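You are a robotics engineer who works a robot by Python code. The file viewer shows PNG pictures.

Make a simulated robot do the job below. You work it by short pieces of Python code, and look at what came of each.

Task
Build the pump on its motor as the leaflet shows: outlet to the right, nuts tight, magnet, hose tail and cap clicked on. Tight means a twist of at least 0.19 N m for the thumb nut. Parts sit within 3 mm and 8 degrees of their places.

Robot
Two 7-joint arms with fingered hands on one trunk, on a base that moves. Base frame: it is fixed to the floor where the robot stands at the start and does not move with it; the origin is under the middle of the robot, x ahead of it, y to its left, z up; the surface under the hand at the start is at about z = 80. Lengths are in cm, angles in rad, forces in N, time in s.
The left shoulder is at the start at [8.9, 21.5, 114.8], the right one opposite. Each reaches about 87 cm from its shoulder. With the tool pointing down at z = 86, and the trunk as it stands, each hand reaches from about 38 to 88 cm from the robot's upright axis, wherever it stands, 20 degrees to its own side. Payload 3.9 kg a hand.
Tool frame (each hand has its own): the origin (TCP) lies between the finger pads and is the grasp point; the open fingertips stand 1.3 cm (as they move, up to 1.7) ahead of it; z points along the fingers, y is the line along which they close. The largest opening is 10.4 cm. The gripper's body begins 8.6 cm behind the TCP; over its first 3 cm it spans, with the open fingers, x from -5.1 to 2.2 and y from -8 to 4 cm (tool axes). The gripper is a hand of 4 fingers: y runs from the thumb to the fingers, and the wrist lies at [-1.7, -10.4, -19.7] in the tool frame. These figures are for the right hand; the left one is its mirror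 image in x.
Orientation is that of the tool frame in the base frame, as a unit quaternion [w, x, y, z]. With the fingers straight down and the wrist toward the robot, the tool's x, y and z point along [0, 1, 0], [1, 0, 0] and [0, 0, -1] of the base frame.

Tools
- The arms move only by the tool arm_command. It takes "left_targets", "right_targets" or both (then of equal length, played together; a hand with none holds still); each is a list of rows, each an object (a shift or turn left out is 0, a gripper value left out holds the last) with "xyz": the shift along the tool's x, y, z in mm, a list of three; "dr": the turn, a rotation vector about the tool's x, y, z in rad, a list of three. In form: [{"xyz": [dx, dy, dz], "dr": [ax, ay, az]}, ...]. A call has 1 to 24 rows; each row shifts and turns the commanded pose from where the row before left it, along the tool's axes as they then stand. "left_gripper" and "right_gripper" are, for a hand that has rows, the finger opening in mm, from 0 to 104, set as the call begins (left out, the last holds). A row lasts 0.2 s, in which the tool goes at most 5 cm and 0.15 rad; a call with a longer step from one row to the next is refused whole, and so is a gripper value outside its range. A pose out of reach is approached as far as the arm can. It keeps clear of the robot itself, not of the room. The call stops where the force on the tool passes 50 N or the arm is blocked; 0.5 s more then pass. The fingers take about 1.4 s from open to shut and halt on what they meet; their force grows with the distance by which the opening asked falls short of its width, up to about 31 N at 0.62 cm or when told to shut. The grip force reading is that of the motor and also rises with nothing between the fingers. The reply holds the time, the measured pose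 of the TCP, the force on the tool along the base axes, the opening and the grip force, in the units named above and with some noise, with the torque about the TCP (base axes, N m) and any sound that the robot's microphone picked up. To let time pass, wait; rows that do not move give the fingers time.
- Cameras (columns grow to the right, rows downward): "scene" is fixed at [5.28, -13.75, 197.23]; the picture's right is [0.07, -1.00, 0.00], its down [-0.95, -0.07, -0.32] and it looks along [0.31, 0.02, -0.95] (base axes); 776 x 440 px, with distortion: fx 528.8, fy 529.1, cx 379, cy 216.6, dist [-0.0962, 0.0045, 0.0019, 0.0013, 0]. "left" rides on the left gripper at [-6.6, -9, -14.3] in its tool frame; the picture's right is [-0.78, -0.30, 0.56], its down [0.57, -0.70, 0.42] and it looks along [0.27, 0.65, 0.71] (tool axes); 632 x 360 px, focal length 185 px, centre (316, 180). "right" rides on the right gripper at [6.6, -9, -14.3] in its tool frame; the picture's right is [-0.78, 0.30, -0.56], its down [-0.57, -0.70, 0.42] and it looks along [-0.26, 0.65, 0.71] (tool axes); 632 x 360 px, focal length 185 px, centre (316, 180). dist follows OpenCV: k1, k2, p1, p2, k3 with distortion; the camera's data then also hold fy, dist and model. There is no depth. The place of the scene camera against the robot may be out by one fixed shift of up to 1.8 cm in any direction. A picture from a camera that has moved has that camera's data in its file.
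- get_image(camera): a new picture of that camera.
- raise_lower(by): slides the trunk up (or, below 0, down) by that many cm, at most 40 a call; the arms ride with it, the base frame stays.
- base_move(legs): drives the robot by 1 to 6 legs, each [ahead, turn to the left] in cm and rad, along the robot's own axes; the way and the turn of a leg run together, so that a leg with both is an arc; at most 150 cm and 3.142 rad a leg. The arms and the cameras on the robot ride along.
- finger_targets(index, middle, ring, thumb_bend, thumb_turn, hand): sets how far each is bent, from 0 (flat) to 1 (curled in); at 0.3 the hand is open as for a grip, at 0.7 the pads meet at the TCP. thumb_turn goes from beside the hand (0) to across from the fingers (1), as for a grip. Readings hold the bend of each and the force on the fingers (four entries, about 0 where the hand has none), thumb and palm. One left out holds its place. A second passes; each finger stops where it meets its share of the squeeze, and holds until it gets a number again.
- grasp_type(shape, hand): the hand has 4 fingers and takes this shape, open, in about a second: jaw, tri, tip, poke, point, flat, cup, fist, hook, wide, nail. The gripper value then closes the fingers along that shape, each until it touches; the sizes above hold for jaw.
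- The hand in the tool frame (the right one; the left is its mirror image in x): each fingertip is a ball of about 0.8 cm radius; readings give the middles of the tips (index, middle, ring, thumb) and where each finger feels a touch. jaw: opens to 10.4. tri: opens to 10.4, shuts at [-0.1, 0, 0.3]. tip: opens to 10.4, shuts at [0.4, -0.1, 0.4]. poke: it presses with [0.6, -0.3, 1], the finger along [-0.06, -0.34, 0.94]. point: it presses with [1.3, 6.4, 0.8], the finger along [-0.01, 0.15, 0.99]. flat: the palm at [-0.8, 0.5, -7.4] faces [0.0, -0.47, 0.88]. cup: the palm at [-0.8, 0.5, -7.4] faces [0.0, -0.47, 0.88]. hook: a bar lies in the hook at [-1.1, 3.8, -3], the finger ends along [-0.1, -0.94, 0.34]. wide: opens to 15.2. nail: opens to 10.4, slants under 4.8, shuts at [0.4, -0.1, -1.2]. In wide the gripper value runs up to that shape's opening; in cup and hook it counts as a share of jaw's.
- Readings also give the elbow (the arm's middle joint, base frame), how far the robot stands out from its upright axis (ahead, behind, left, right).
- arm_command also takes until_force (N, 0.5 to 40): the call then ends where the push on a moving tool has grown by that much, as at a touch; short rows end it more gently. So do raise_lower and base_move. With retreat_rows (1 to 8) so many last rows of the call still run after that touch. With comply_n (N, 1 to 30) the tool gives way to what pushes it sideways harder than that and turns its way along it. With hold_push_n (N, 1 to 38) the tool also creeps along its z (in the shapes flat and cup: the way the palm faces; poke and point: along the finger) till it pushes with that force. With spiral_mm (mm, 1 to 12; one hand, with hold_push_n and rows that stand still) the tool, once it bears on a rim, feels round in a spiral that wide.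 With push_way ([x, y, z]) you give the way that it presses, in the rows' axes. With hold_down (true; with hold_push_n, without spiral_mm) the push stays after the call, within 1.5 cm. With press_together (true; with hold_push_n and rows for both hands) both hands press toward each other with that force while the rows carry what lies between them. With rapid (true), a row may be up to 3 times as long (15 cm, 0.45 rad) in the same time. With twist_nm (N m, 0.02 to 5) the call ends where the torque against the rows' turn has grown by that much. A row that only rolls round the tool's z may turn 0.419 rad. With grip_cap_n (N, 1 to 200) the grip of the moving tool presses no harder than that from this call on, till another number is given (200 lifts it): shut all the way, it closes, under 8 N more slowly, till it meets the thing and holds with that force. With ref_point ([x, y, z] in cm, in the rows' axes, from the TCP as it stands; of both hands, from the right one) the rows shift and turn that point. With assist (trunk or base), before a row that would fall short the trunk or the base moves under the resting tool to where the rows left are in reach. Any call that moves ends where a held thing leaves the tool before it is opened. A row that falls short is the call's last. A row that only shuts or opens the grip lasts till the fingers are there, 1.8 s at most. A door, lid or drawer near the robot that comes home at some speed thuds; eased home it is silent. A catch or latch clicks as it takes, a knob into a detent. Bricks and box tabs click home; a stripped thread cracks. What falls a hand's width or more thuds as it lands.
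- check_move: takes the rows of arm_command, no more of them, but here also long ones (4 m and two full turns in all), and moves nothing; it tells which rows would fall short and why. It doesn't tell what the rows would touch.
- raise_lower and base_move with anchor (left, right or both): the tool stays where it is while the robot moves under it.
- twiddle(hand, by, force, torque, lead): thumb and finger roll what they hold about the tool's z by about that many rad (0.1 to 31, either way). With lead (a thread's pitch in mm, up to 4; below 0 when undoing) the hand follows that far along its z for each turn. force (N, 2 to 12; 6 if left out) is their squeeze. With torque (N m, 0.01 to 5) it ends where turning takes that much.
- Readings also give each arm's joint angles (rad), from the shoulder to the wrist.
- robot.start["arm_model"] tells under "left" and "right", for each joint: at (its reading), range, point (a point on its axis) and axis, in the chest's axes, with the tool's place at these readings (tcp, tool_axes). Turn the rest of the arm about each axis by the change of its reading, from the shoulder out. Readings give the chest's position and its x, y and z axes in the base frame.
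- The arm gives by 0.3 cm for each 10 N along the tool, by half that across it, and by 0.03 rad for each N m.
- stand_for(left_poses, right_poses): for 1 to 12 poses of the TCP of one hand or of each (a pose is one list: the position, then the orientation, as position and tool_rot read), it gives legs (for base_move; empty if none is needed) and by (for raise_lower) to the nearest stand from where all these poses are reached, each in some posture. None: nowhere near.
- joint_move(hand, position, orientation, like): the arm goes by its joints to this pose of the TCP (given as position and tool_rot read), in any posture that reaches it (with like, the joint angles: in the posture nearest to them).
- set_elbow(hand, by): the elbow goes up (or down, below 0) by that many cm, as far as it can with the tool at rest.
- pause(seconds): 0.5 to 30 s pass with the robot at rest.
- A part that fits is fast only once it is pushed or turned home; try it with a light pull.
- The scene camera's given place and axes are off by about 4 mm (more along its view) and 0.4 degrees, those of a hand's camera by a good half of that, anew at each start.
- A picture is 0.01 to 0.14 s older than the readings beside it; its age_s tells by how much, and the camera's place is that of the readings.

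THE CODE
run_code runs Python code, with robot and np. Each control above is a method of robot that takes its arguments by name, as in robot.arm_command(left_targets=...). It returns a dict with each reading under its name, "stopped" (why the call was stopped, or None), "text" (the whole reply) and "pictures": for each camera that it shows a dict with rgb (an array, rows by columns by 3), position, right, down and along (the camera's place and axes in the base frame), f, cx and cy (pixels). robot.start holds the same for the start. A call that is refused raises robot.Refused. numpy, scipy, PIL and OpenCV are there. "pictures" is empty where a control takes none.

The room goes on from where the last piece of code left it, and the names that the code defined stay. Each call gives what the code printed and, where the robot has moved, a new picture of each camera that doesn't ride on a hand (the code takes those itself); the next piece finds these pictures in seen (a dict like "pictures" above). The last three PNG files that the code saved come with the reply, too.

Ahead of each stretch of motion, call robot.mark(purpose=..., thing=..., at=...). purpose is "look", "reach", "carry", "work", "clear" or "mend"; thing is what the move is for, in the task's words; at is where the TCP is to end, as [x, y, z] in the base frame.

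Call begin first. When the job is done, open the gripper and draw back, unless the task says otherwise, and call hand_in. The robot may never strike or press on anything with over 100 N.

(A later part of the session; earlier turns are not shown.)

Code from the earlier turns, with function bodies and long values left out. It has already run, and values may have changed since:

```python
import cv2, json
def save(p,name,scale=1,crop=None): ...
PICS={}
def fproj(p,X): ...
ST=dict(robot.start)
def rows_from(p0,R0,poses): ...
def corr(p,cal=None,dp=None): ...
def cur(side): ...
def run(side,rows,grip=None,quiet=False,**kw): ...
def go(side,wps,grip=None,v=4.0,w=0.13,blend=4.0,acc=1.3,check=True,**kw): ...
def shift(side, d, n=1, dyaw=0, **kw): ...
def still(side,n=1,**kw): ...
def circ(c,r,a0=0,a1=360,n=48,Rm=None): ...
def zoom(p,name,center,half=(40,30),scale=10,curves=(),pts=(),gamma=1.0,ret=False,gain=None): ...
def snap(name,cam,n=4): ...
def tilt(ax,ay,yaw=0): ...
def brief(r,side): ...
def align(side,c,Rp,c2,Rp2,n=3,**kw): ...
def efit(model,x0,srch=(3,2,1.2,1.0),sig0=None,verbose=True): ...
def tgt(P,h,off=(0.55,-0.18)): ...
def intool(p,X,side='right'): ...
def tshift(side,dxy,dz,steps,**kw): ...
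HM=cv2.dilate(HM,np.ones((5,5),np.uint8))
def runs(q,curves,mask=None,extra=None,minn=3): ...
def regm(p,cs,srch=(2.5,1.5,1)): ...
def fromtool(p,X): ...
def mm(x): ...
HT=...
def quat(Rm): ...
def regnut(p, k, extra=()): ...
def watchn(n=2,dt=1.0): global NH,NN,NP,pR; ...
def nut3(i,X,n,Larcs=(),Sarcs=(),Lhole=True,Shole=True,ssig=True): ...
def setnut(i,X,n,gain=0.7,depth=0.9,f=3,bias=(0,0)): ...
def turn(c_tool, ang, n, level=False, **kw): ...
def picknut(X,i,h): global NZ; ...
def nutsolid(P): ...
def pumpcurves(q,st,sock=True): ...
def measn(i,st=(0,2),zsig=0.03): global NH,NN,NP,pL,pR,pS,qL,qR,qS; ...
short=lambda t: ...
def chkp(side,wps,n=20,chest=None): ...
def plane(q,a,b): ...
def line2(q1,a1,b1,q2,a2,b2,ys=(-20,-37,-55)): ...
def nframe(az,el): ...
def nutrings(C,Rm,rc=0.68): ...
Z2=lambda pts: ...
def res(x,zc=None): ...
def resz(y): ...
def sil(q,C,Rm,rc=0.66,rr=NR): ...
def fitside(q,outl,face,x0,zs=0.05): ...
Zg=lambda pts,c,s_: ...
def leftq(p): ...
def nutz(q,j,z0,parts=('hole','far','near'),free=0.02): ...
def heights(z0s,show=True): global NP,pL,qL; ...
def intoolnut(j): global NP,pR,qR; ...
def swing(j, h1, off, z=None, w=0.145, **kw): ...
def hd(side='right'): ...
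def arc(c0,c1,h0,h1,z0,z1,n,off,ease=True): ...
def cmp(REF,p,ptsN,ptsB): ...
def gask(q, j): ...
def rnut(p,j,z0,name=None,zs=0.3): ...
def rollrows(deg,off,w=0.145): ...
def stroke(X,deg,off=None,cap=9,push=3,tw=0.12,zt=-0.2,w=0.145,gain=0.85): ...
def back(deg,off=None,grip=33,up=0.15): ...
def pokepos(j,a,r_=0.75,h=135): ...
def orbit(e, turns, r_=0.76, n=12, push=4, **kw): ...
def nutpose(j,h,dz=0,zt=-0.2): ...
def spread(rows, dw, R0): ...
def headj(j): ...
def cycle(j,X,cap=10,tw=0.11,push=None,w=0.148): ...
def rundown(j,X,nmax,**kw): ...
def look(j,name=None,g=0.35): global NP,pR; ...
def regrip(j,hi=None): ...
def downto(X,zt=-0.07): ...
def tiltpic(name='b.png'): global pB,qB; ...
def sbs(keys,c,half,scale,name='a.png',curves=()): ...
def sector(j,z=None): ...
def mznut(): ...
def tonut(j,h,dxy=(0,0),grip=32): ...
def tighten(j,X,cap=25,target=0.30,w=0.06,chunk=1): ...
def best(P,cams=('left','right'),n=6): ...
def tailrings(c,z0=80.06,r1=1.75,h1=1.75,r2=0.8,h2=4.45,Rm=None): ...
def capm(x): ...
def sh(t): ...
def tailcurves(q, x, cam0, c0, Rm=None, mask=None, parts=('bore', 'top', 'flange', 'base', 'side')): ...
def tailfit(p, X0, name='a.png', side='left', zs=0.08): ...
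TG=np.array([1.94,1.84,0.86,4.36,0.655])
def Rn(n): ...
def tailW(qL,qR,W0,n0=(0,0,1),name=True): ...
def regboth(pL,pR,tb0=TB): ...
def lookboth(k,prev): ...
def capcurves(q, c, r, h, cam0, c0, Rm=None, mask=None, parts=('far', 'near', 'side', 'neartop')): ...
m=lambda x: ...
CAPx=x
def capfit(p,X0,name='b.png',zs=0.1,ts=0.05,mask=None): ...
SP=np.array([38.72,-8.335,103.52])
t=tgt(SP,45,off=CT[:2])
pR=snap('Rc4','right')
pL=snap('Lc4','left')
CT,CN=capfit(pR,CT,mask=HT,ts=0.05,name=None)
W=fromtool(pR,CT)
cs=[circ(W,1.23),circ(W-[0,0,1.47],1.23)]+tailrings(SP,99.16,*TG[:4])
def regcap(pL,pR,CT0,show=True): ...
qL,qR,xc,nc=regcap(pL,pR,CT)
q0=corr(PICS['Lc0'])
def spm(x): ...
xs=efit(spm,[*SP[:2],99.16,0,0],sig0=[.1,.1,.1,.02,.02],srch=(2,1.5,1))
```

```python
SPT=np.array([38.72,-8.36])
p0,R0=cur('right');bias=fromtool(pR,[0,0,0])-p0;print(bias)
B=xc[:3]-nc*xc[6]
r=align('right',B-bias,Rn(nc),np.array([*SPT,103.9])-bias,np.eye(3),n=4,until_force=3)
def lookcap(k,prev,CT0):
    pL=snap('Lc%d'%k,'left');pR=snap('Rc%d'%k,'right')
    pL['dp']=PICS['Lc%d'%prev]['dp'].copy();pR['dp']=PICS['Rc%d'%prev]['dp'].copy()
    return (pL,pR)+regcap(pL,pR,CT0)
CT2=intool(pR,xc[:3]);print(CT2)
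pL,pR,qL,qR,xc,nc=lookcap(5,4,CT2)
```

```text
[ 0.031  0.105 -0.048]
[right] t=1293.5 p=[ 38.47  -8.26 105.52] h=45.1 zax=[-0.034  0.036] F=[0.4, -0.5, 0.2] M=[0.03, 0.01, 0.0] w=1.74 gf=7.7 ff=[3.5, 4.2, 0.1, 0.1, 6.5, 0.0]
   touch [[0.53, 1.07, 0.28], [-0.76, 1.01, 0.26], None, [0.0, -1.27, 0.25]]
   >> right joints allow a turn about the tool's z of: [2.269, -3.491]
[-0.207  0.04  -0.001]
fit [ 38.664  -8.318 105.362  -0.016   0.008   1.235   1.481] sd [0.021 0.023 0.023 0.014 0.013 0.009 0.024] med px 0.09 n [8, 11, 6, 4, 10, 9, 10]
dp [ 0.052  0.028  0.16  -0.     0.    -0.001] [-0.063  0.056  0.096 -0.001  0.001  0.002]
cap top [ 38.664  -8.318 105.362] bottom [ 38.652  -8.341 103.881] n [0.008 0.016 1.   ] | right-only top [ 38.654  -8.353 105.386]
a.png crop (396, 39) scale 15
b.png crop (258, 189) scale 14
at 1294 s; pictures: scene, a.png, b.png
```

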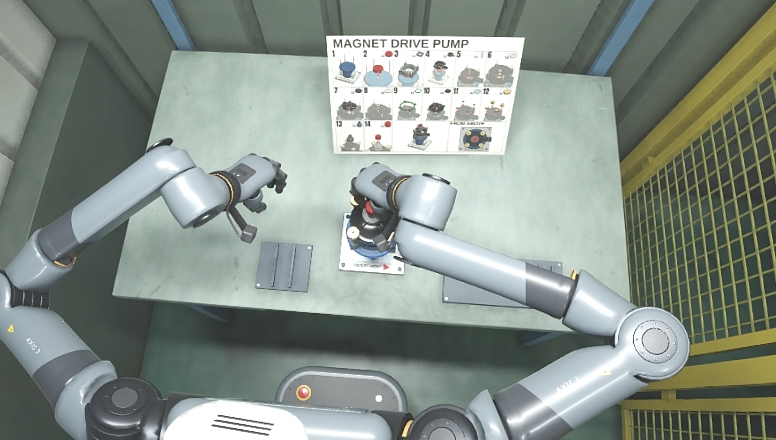

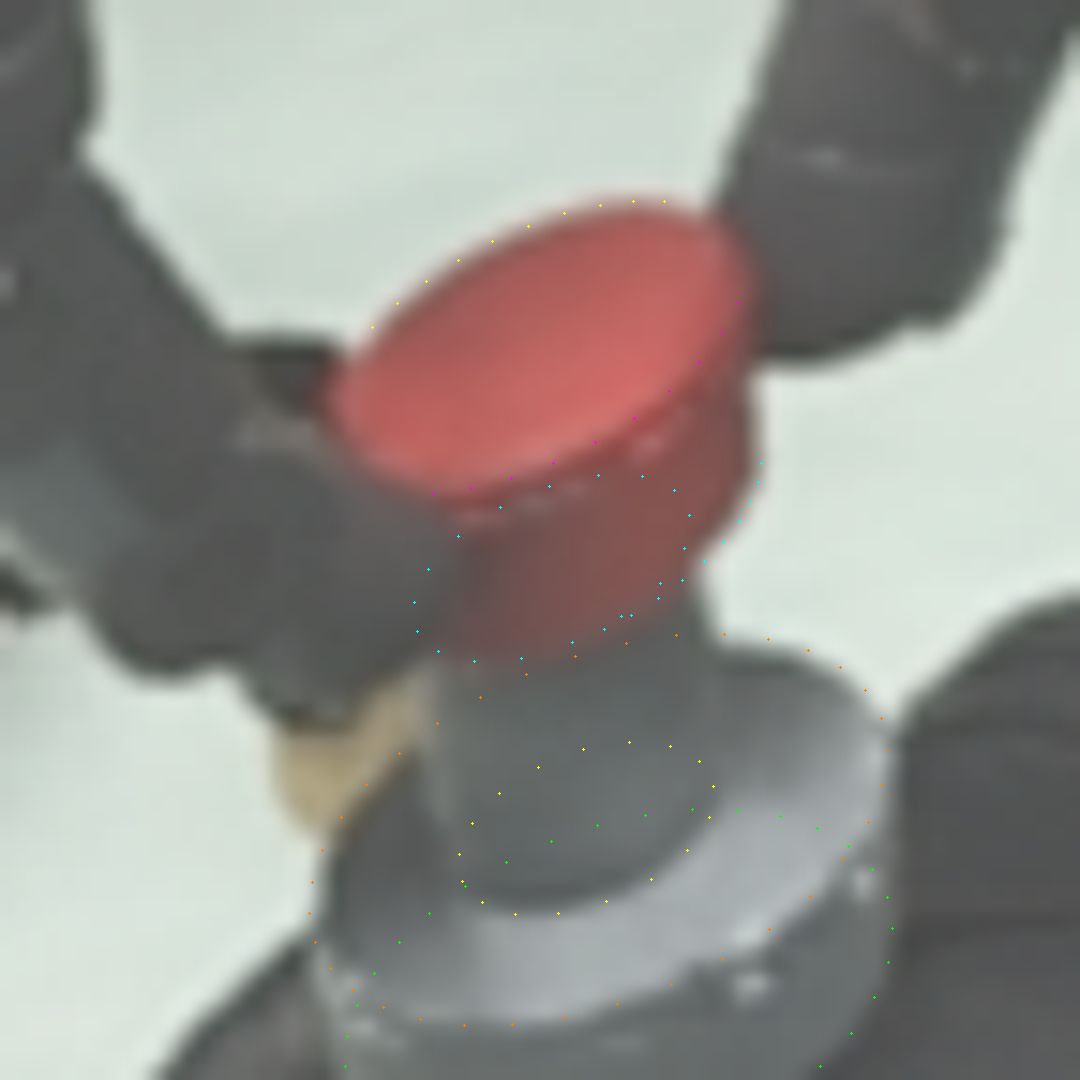

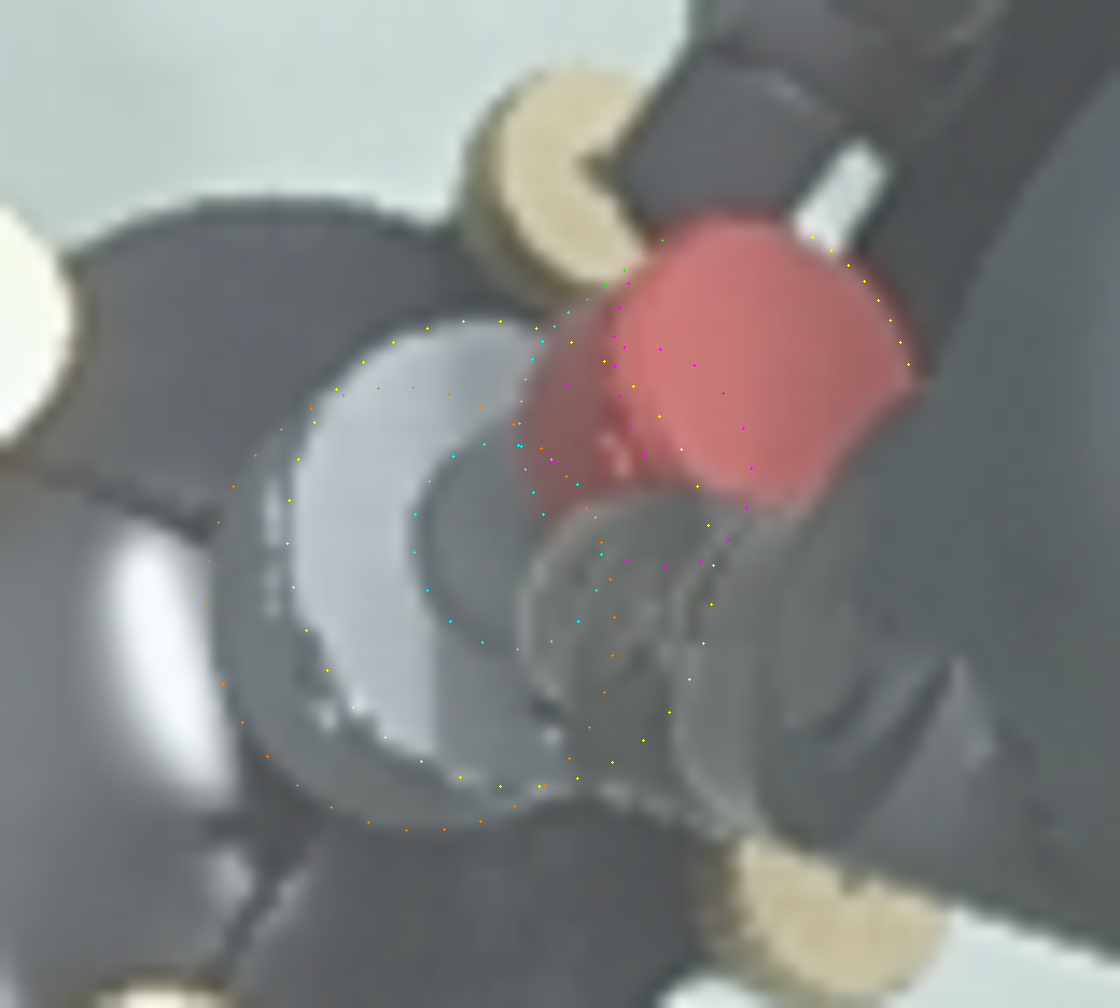

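```python
p0,R0=cur('right')
ps=[(p0+np.array([0.06,-0.015,-s]),R0) for s in np.arange(0.15,1.66,0.15)]
r=run('right',rows_from(p0,R0,ps),until_force=3,grip_cap_n=18)
pL,pR,qL,qR,xc,nc=lookcap(6,5,CT2);print('in tool',intool(pR,xc[:3]))
```

```text
[right] t=1296.2 p=[ 38.56  -8.34 103.9 ] h=45.0 zax=[-0.034  0.036] F=[0.4, 0.2, 3.3] M=[-0.01, 0.0, -0.01] w=1.71 gf=17.8 ff=[7.3, 6.9, 0.0, 0.0, 12.9, 0.1]
   touch [[0.5, 1.03, 0.3], [-0.81, 1.06, 0.3], None, [0.03, -1.23, 0.09]]
   >> right joints allow a turn about the tool's z of: [2.269, -3.491]
fit [ 38.78   -8.379 103.929  -0.004   0.034   1.235   1.483] sd [0.024 0.027 0.028 0.017 0.014 0.009 0.024] med px 0.12 n [8, 8, 7, 3, 10, 10, 10]
dp [ 0.046  0.008  0.157 -0.     0.    -0.001] [-0.022 -0.063  0.104 -0.     0.001  0.003]
cap top [ 38.78   -8.379 103.929] bottom [ 38.73   -8.385 102.447] n [0.034 0.004 0.999] | right-only top [ 38.753  -8.408 103.858]
a.png crop (396, 39) scale 15
b.png crop (258, 189) scale 14
in tool [-0.202  0.081 -0.071]
at 1296 s; pictures: scene, a.png, b.png
```

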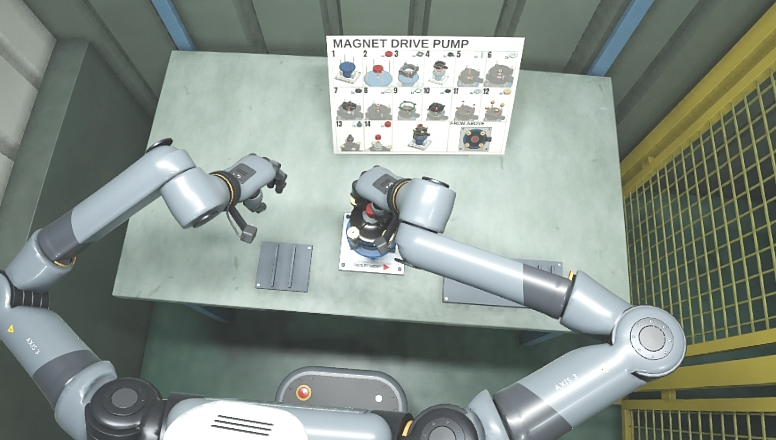

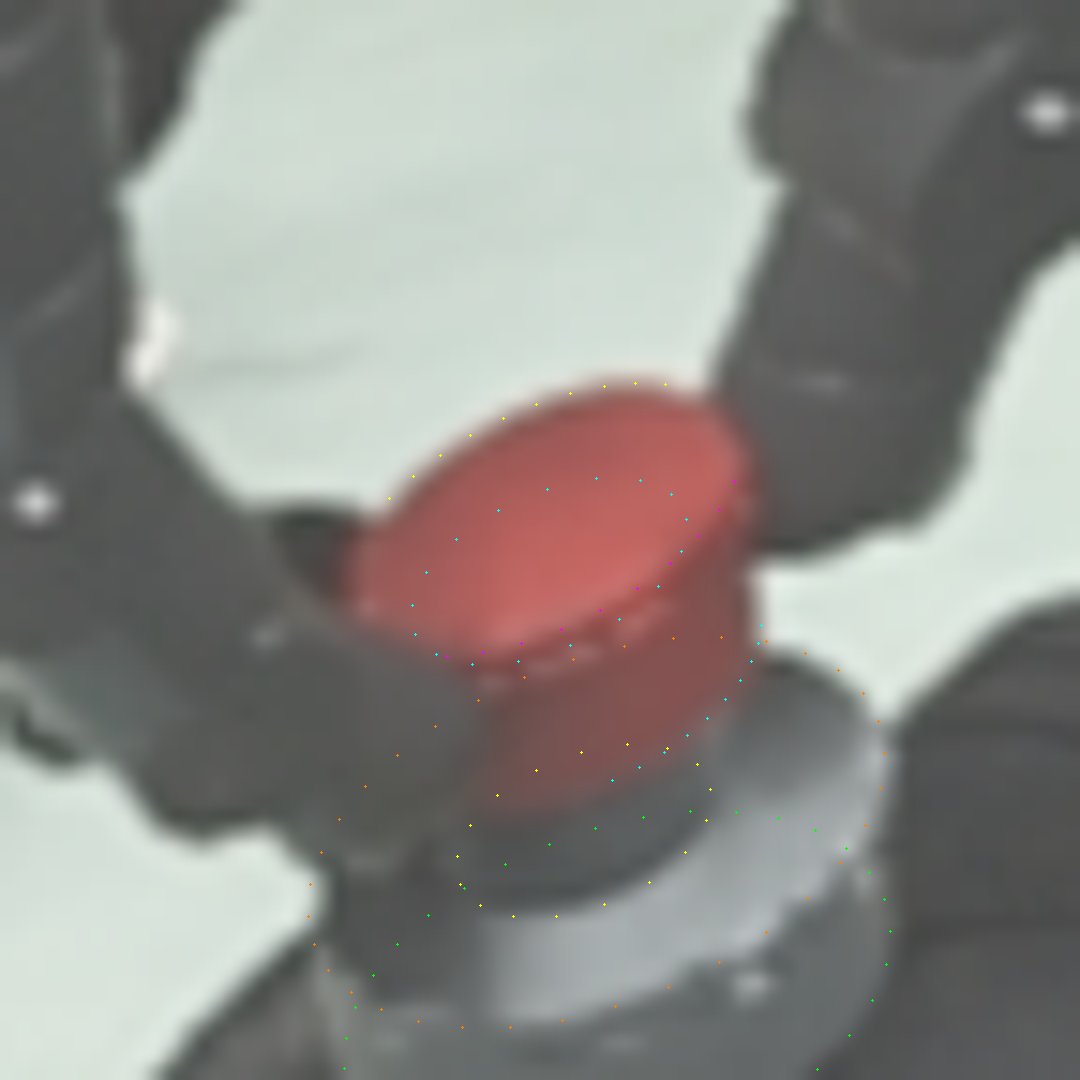

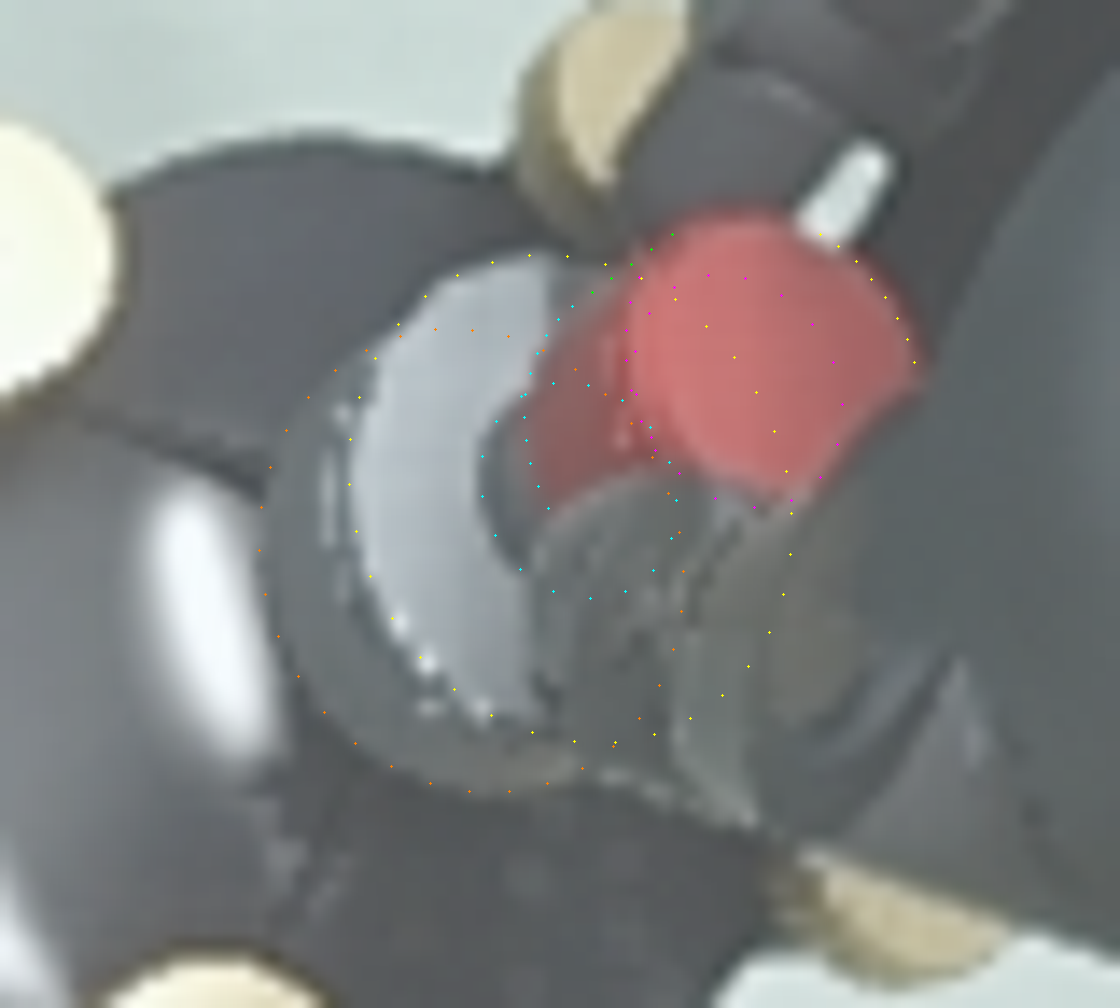

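```python
robot.mark(purpose='work',thing='red cap',at=[38.56,-8.34,103.6])
r=shift('right',[0,0,-1.2],n=8,until_force=13,grip_cap_n=22)
pL,pR,qL,qR,xc,nc=lookcap(7,6,intool(pR,xc[:3]));print('in tool',intool(pR,xc[:3]))
```

```text
[right] t=1298.3 p=[ 38.6   -8.27 103.71] h=45.0 zax=[-0.028  0.039] F=[1.0, -0.8, 2.8] M=[0.03, -0.05, -0.05] w=1.51 gf=22.4 ff=[11.9, 12.3, 0.0, 0.1, 21.2, 0.0]
   touch [[0.47, 1.11, 0.35], [-0.69, 0.96, 0.64], None, [-0.05, -1.22, 0.11]]
   >> right joints allow a turn about the tool's z of: [2.269, -3.491] | heard: snap | stopped in row 8 (right hand): the force on the tool changed by as much as was asked; the commanded pose now lies on the row's line, as far along as the tool got
fit [ 38.777  -8.293 103.816  -0.006   0.026   1.235   1.481] sd [0.024 0.026 0.026 0.017 0.015 0.009 0.024] med px 0.12 n [7, 9, 5, 4, 10, 10, 9]
dp [ 0.023  0.005  0.213  0.    -0.    -0.001] [-0.1   -0.028  0.049  0.     0.001  0.001]
cap top [ 38.777  -8.293 103.816] bottom [ 38.738  -8.301 102.336] n [0.026 0.006 1.   ] | right-only top [ 38.804  -8.32  103.703]
a.png crop (396, 39) scale 15
b.png crop (258, 189) scale 14
in tool [-0.159  0.081 -0.182]
at 1298 s; pictures: scene, a.png, b.png
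```

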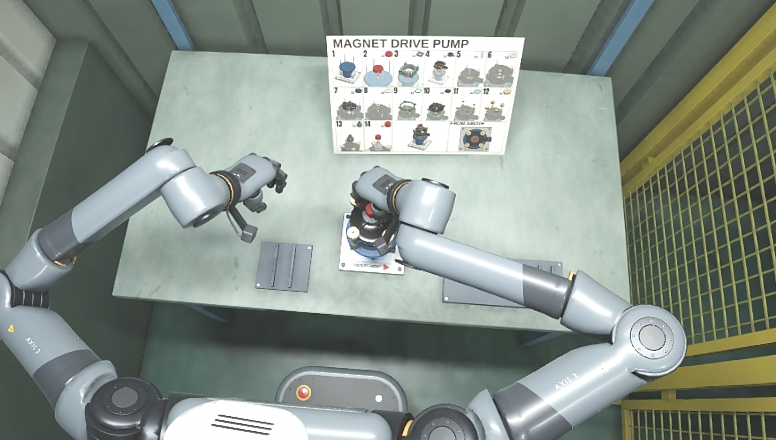

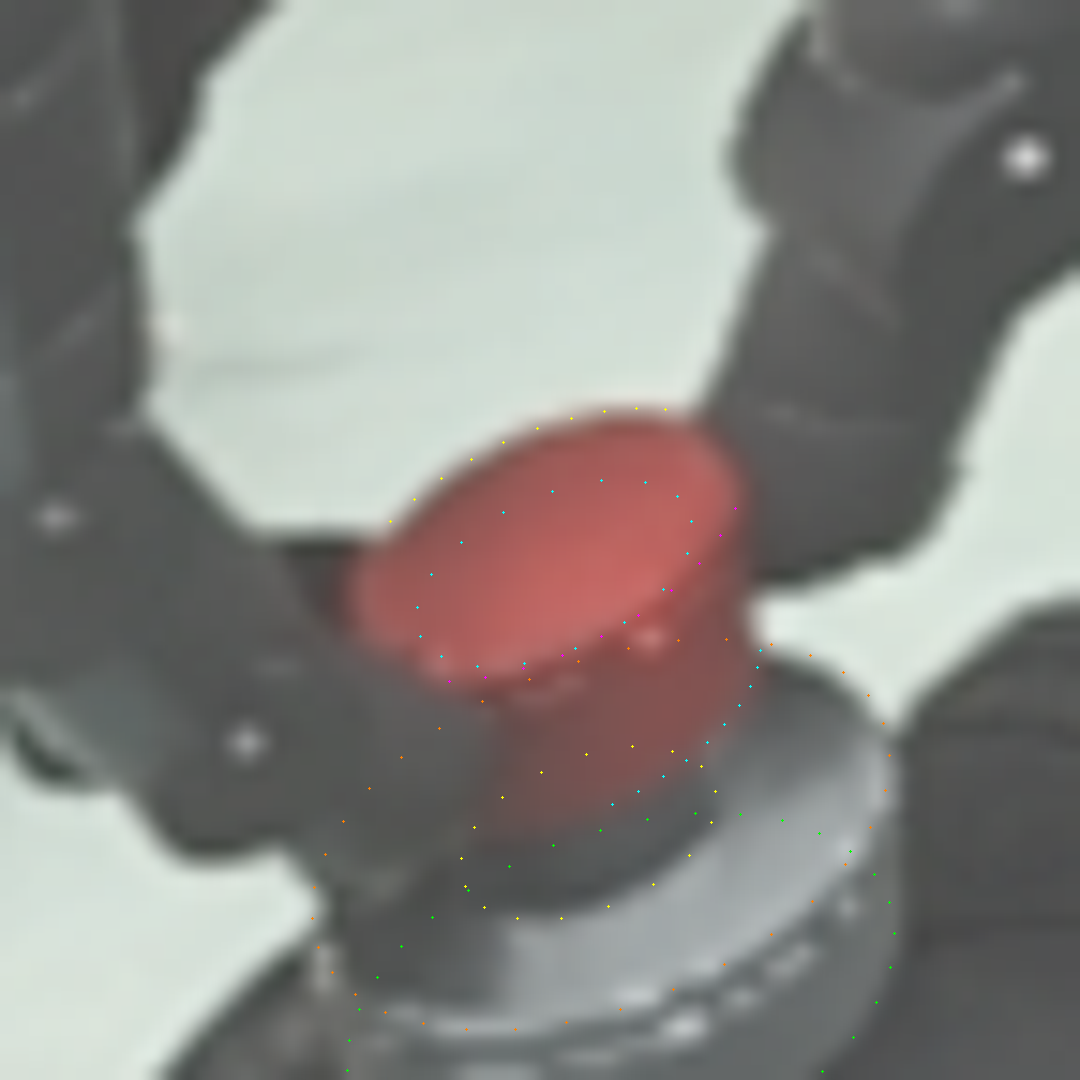

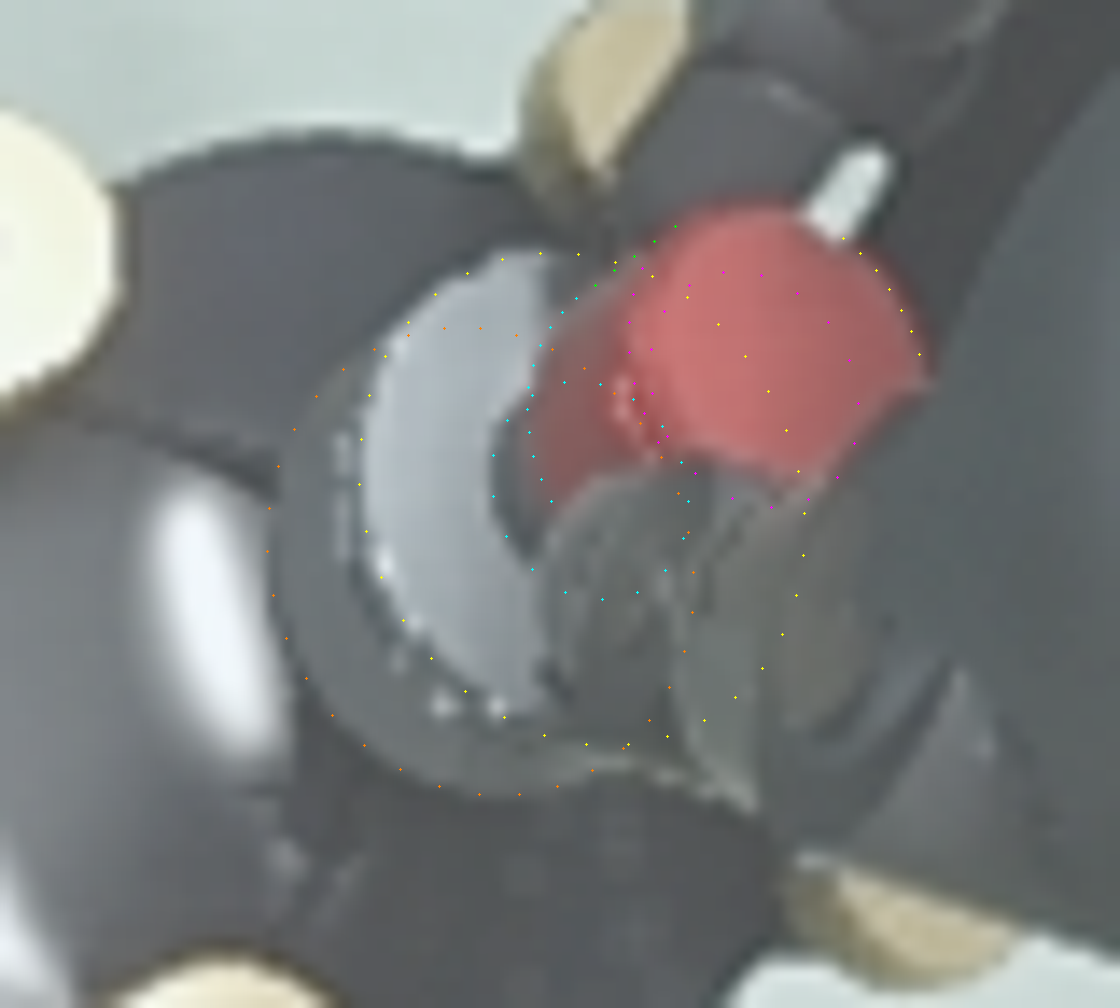

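```python
r=shift('right',[0,0,0.36],n=4,until_force=6.5)
pL,pR,qL,qR,xc,nc=lookcap(8,7,intool(pR,xc[:3]));print('in tool',intool(pR,xc[:3]))
```

```text
[right] t=1299.6 p=[ 38.61  -8.38 103.72] h=44.9 zax=[-0.034  0.038] F=[0.1, 0.0, -4.1] M=[-0.01, -0.08, 0.0] w=1.57 gf=22.2 ff=[9.7, 10.2, 0.0, 0.1, 16.3, 0.0]
   touch [[0.44, 1.09, 0.27], [-0.83, 0.97, 0.47], None, [-0.01, -1.22, 0.09]]
   >> right joints allow a turn about the tool's z of: [2.269, -3.491]
fit [ 38.808  -8.302 103.783  -0.      0.026   1.235   1.487] sd [0.023 0.025 0.026 0.016 0.014 0.009 0.024] med px 0.13 n [7, 9, 7, 4, 10, 10, 9]
dp [ 0.012 -0.074  0.037  0.001 -0.001 -0.002] [-0.062 -0.026  0.079 -0.001  0.     0.002]
cap top [ 38.808  -8.302 103.783] bottom [ 38.769  -8.303 102.297] n [0.026 0.    1.   ] | right-only top [ 38.762  -8.31  103.877]
a.png crop (396, 39) scale 15
b.png crop (258, 189) scale 14
in tool [-0.19   0.119 -0.09 ]
at 1300 s; pictures: scene, a.png, b.png
```

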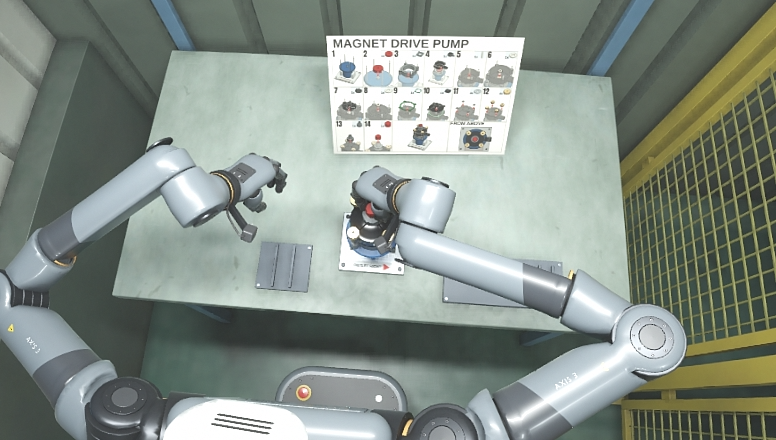

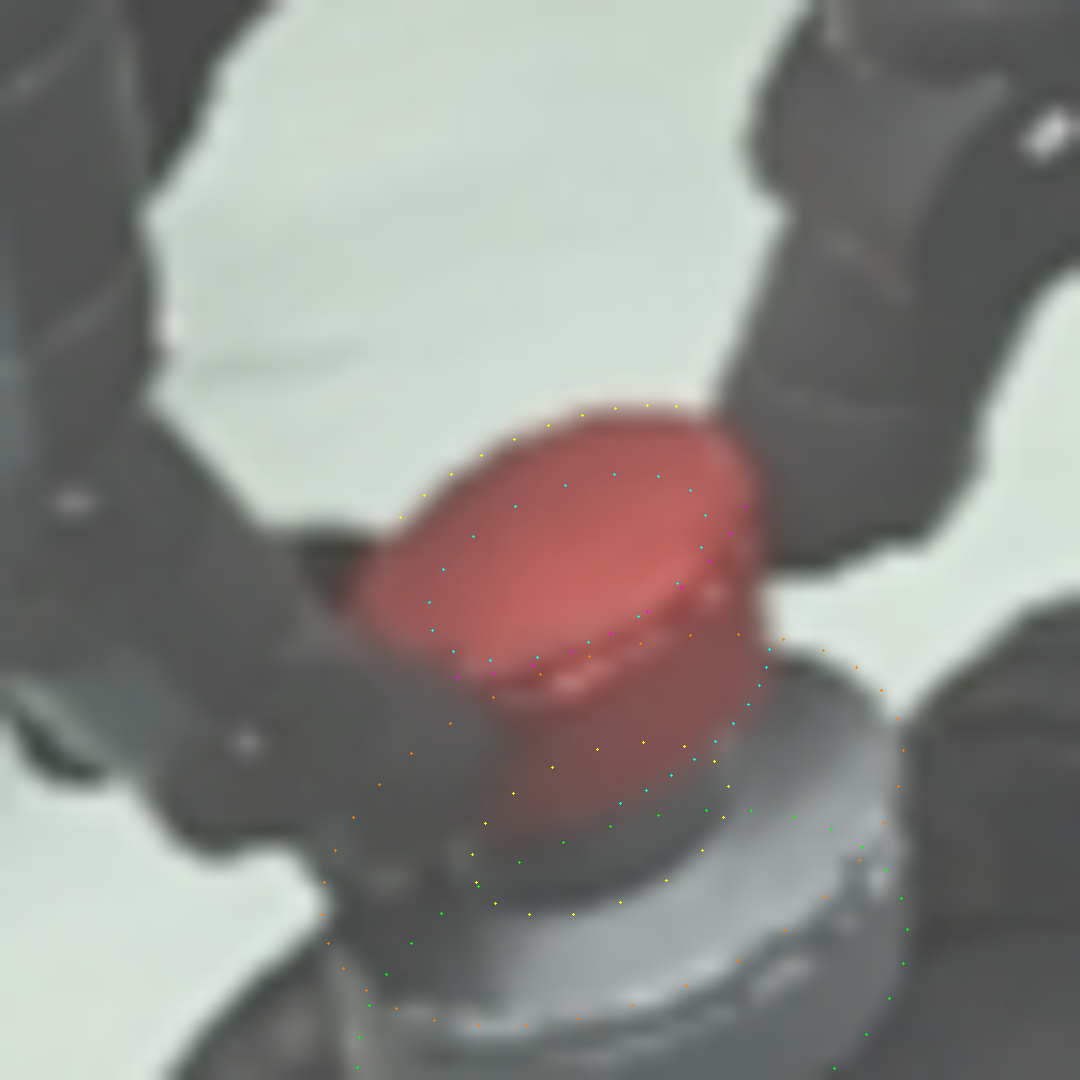

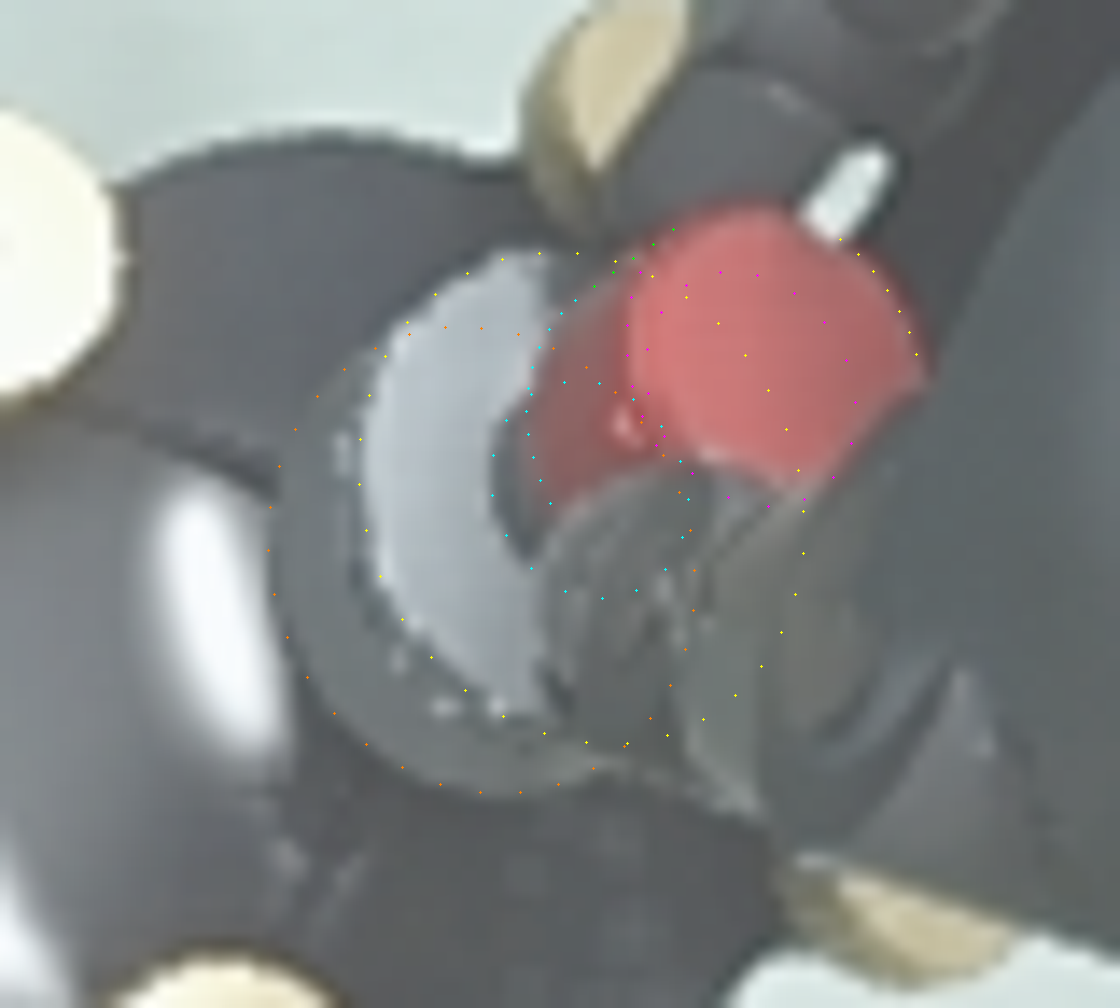

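```python
robot.mark(purpose='clear',thing='red cap',at=[38,-30,106])
print(chkp('right',[(38.6,-8.4,109,45),(38,-30,106,60)]))
r=still('right',2,grip=40,quiet=True);brief(r,'right');print(ST['right_fingertips'])
assert ST['right_grip_width']>3.3
p0,_=cur('right')
r=go('right',[(p0[0],p0[1],109,45),(38,-30,106,60)],v=3.5,blend=2.0,acc=0.9)
pL=snap('Lf','left');pR=snap('Rf','right');pS=snap('Sf','scene')
zoom(pL,'a.png',(440,135),half=(90,90),scale=7,gamma=0.7)
zoom(pR,'b.png',(38.7,-8.3,94),half=(80,85),scale=7,gamma=0.7)
save(pS,'c.png',3,crop=(220,20,620,340))
```

```text
OK
[right] t=1302.1 p=[ 38.43  -8.42 103.74] h=45.0 zax=[-0.036  0.038] F=[0.2, 0.35, -0.63] M=[0.0, -0.01, 0.0] w=3.93 gf=0.1 ff=[0.0, 0.1, 0.0, 0.0, 0.0, 0.1]
   >> right joints allow a turn about the tool's z of: [2.269, -3.491]
[[0.88, 2.83, 0.45], [-1.12, 2.81, 0.43], [-2.98, -0.73, -5.38], [0.04, -2.9, 0.32]]
[right] t=1304.8 p=[ 38.05 -30.08 106.17] h=60.0 zax=[0.001 0.002] F=[-1.0, -0.2, 0.7] M=[-0.02, 0.0, -0.01] w=3.93 gf=0.1 ff=[0.1, 0.0, 0.1, 0.0, 0.0, 0.0]
   >> right joints allow a turn about the tool's z of: [1.047, -2.793]
a.png crop (350, 45) scale 7
b.png crop (187, 42) scale 7
at 1305 s; pictures: scene, a.png, b.png, c.png
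```

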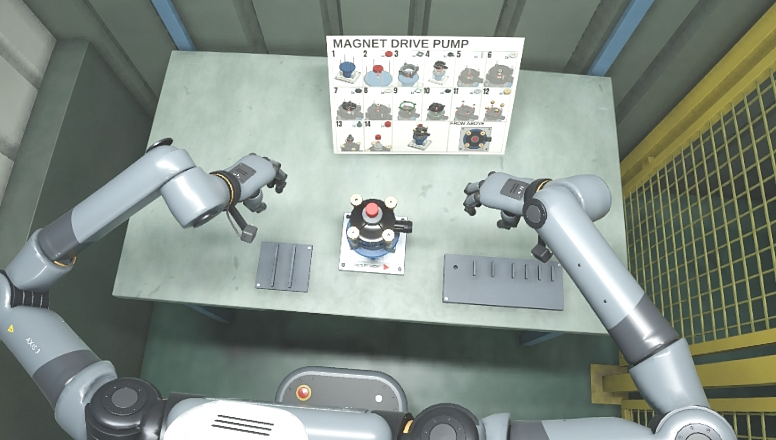

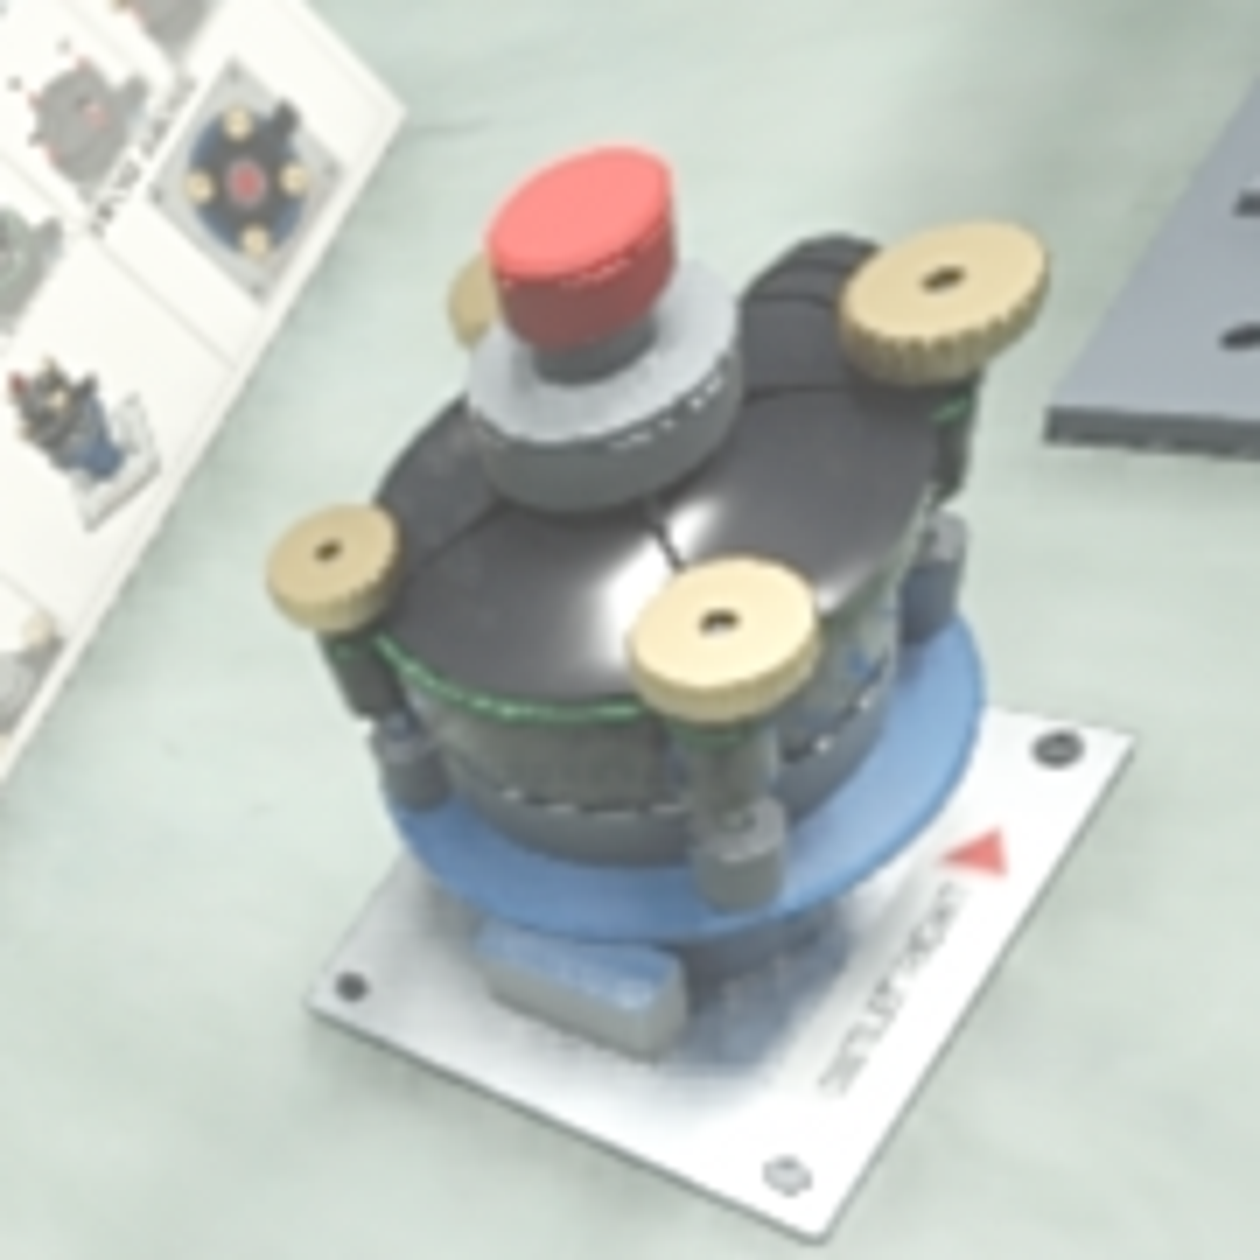

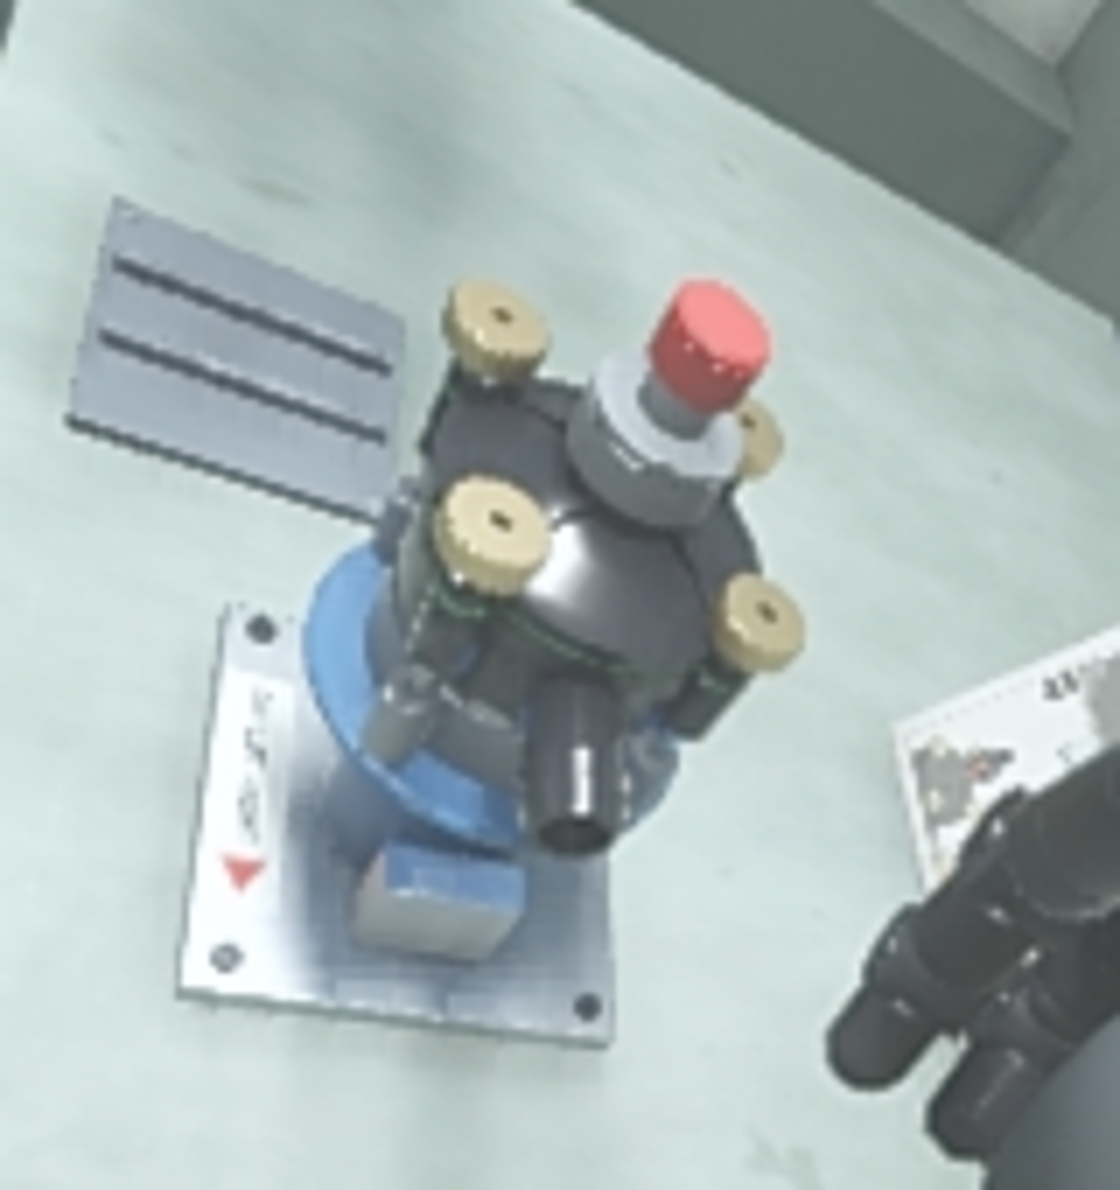

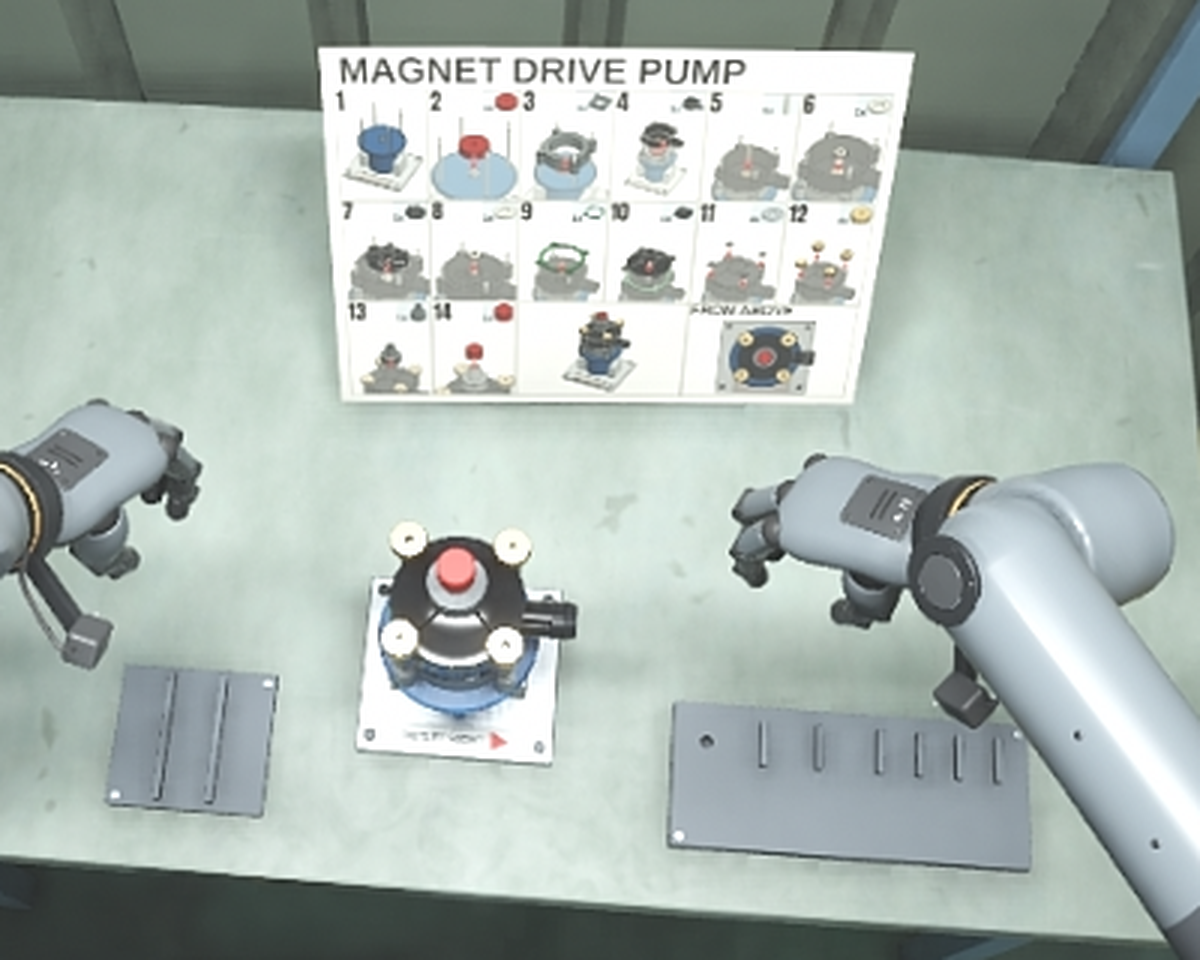

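```python
def tmask(q):
    m=np.zeros((360,632),np.uint8)
    cv2.fillPoly(m,[cv2.convexHull(np.vstack([fproj(q,c_) for c_ in tailrings(SP,99.16,2.05,1.84,1.35,4.7)]).astype(np.int32))],1);return m
pL['dp']=PICS['Lc8']['dp'].copy()
qL=corr(pL);qR=corr(pR)
cvL=regm(pL,runs(qL,pumpcurves(qL,(),sock=False),tmask(qL),nutsolid));cvR=regm(pR,runs(qR,pumpcurves(qR,(),sock=False),tmask(qR)|(HM>0).astype(np.uint8),nutsolid))
qL=cvL[0][0];qR=cvR[0][0];print(pL['dp'].round(3),pR['dp'].round(3))
c0=np.array([38.72,-8.33,103.8])
cm=lambda x:sum([capcurves(q,x[:3],1.235,1.48,np.array(q['position']),c0,Rm=tilt(x[3],x[4])) for q in(qL,qR)],[])
x=efit(cm,[*c0,0,0],sig0=[.2,.2,.2,.06,.06],srch=(2,1.5,1));print('cap top',x[:3],'tilt deg',np.degrees(np.hypot(x[3],x[4])))
t0=np.array([38.72,-8.33,99.16])
tm=lambda x:sum([tailcurves(q,np.r_[x[:3],TG],np.array(q['position']),t0,Rm=tilt(x[3],x[4]),parts=('base','flange')) for q in(qL,qR)],[])
y=efit(tm,[*t0,0,0],sig0=[.2,.2,.2,.06,.06],srch=(2,1.5,1));print('tail bottom',y[:3],'tilt deg',np.degrees(np.hypot(y[3],y[4])))
zoom(qL,'a.png',(440,115),half=(70,60),scale=9,gamma=0.7,curves=[c[1] for c in cvL+cm(x)+tm(y) if c[0] is qL])
zoom(qR,'b.png',(38.7,-8.3,98),half=(55,55),scale=10,gamma=0.7,curves=[c[1] for c in cvR+cm(x)+tm(y) if c[0] is qR])
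print(ST['left_grip_width'],ST['right_grip_width'],ST['left_position'],ST['right_position'])
```

```text
[ 0.02  -0.038  0.146  0.    -0.001 -0.002] [ 0.007  0.045  0.109  0.001 -0.001  0.   ]
fit [ 38.725  -8.341 103.784  -0.003  -0.005] sd [0.012 0.012 0.011 0.01  0.012] med px 0.1 n [22, 21, 12, 5, 5, 22, 21, 11, 5, 5]
cap top [ 38.725  -8.341 103.784] tilt deg 0.30929507969315945
fit [38.729 -8.354 99.168 -0.003 -0.005] sd [0.033 0.039 0.022 0.028 0.032] med px 0.1 n [4, 3, 16, 4, 4, 16]
tail bottom [38.729 -8.354 99.168] tilt deg 0.30541373014343887
a.png crop (370, 55) scale 9
b.png crop (220, 57) scale 10
2.8 3.93 [39.02, 11.11, 106.21] [38.14, -30.1, 106.16]
at 1305 s; pictures: a.png, b.png
```

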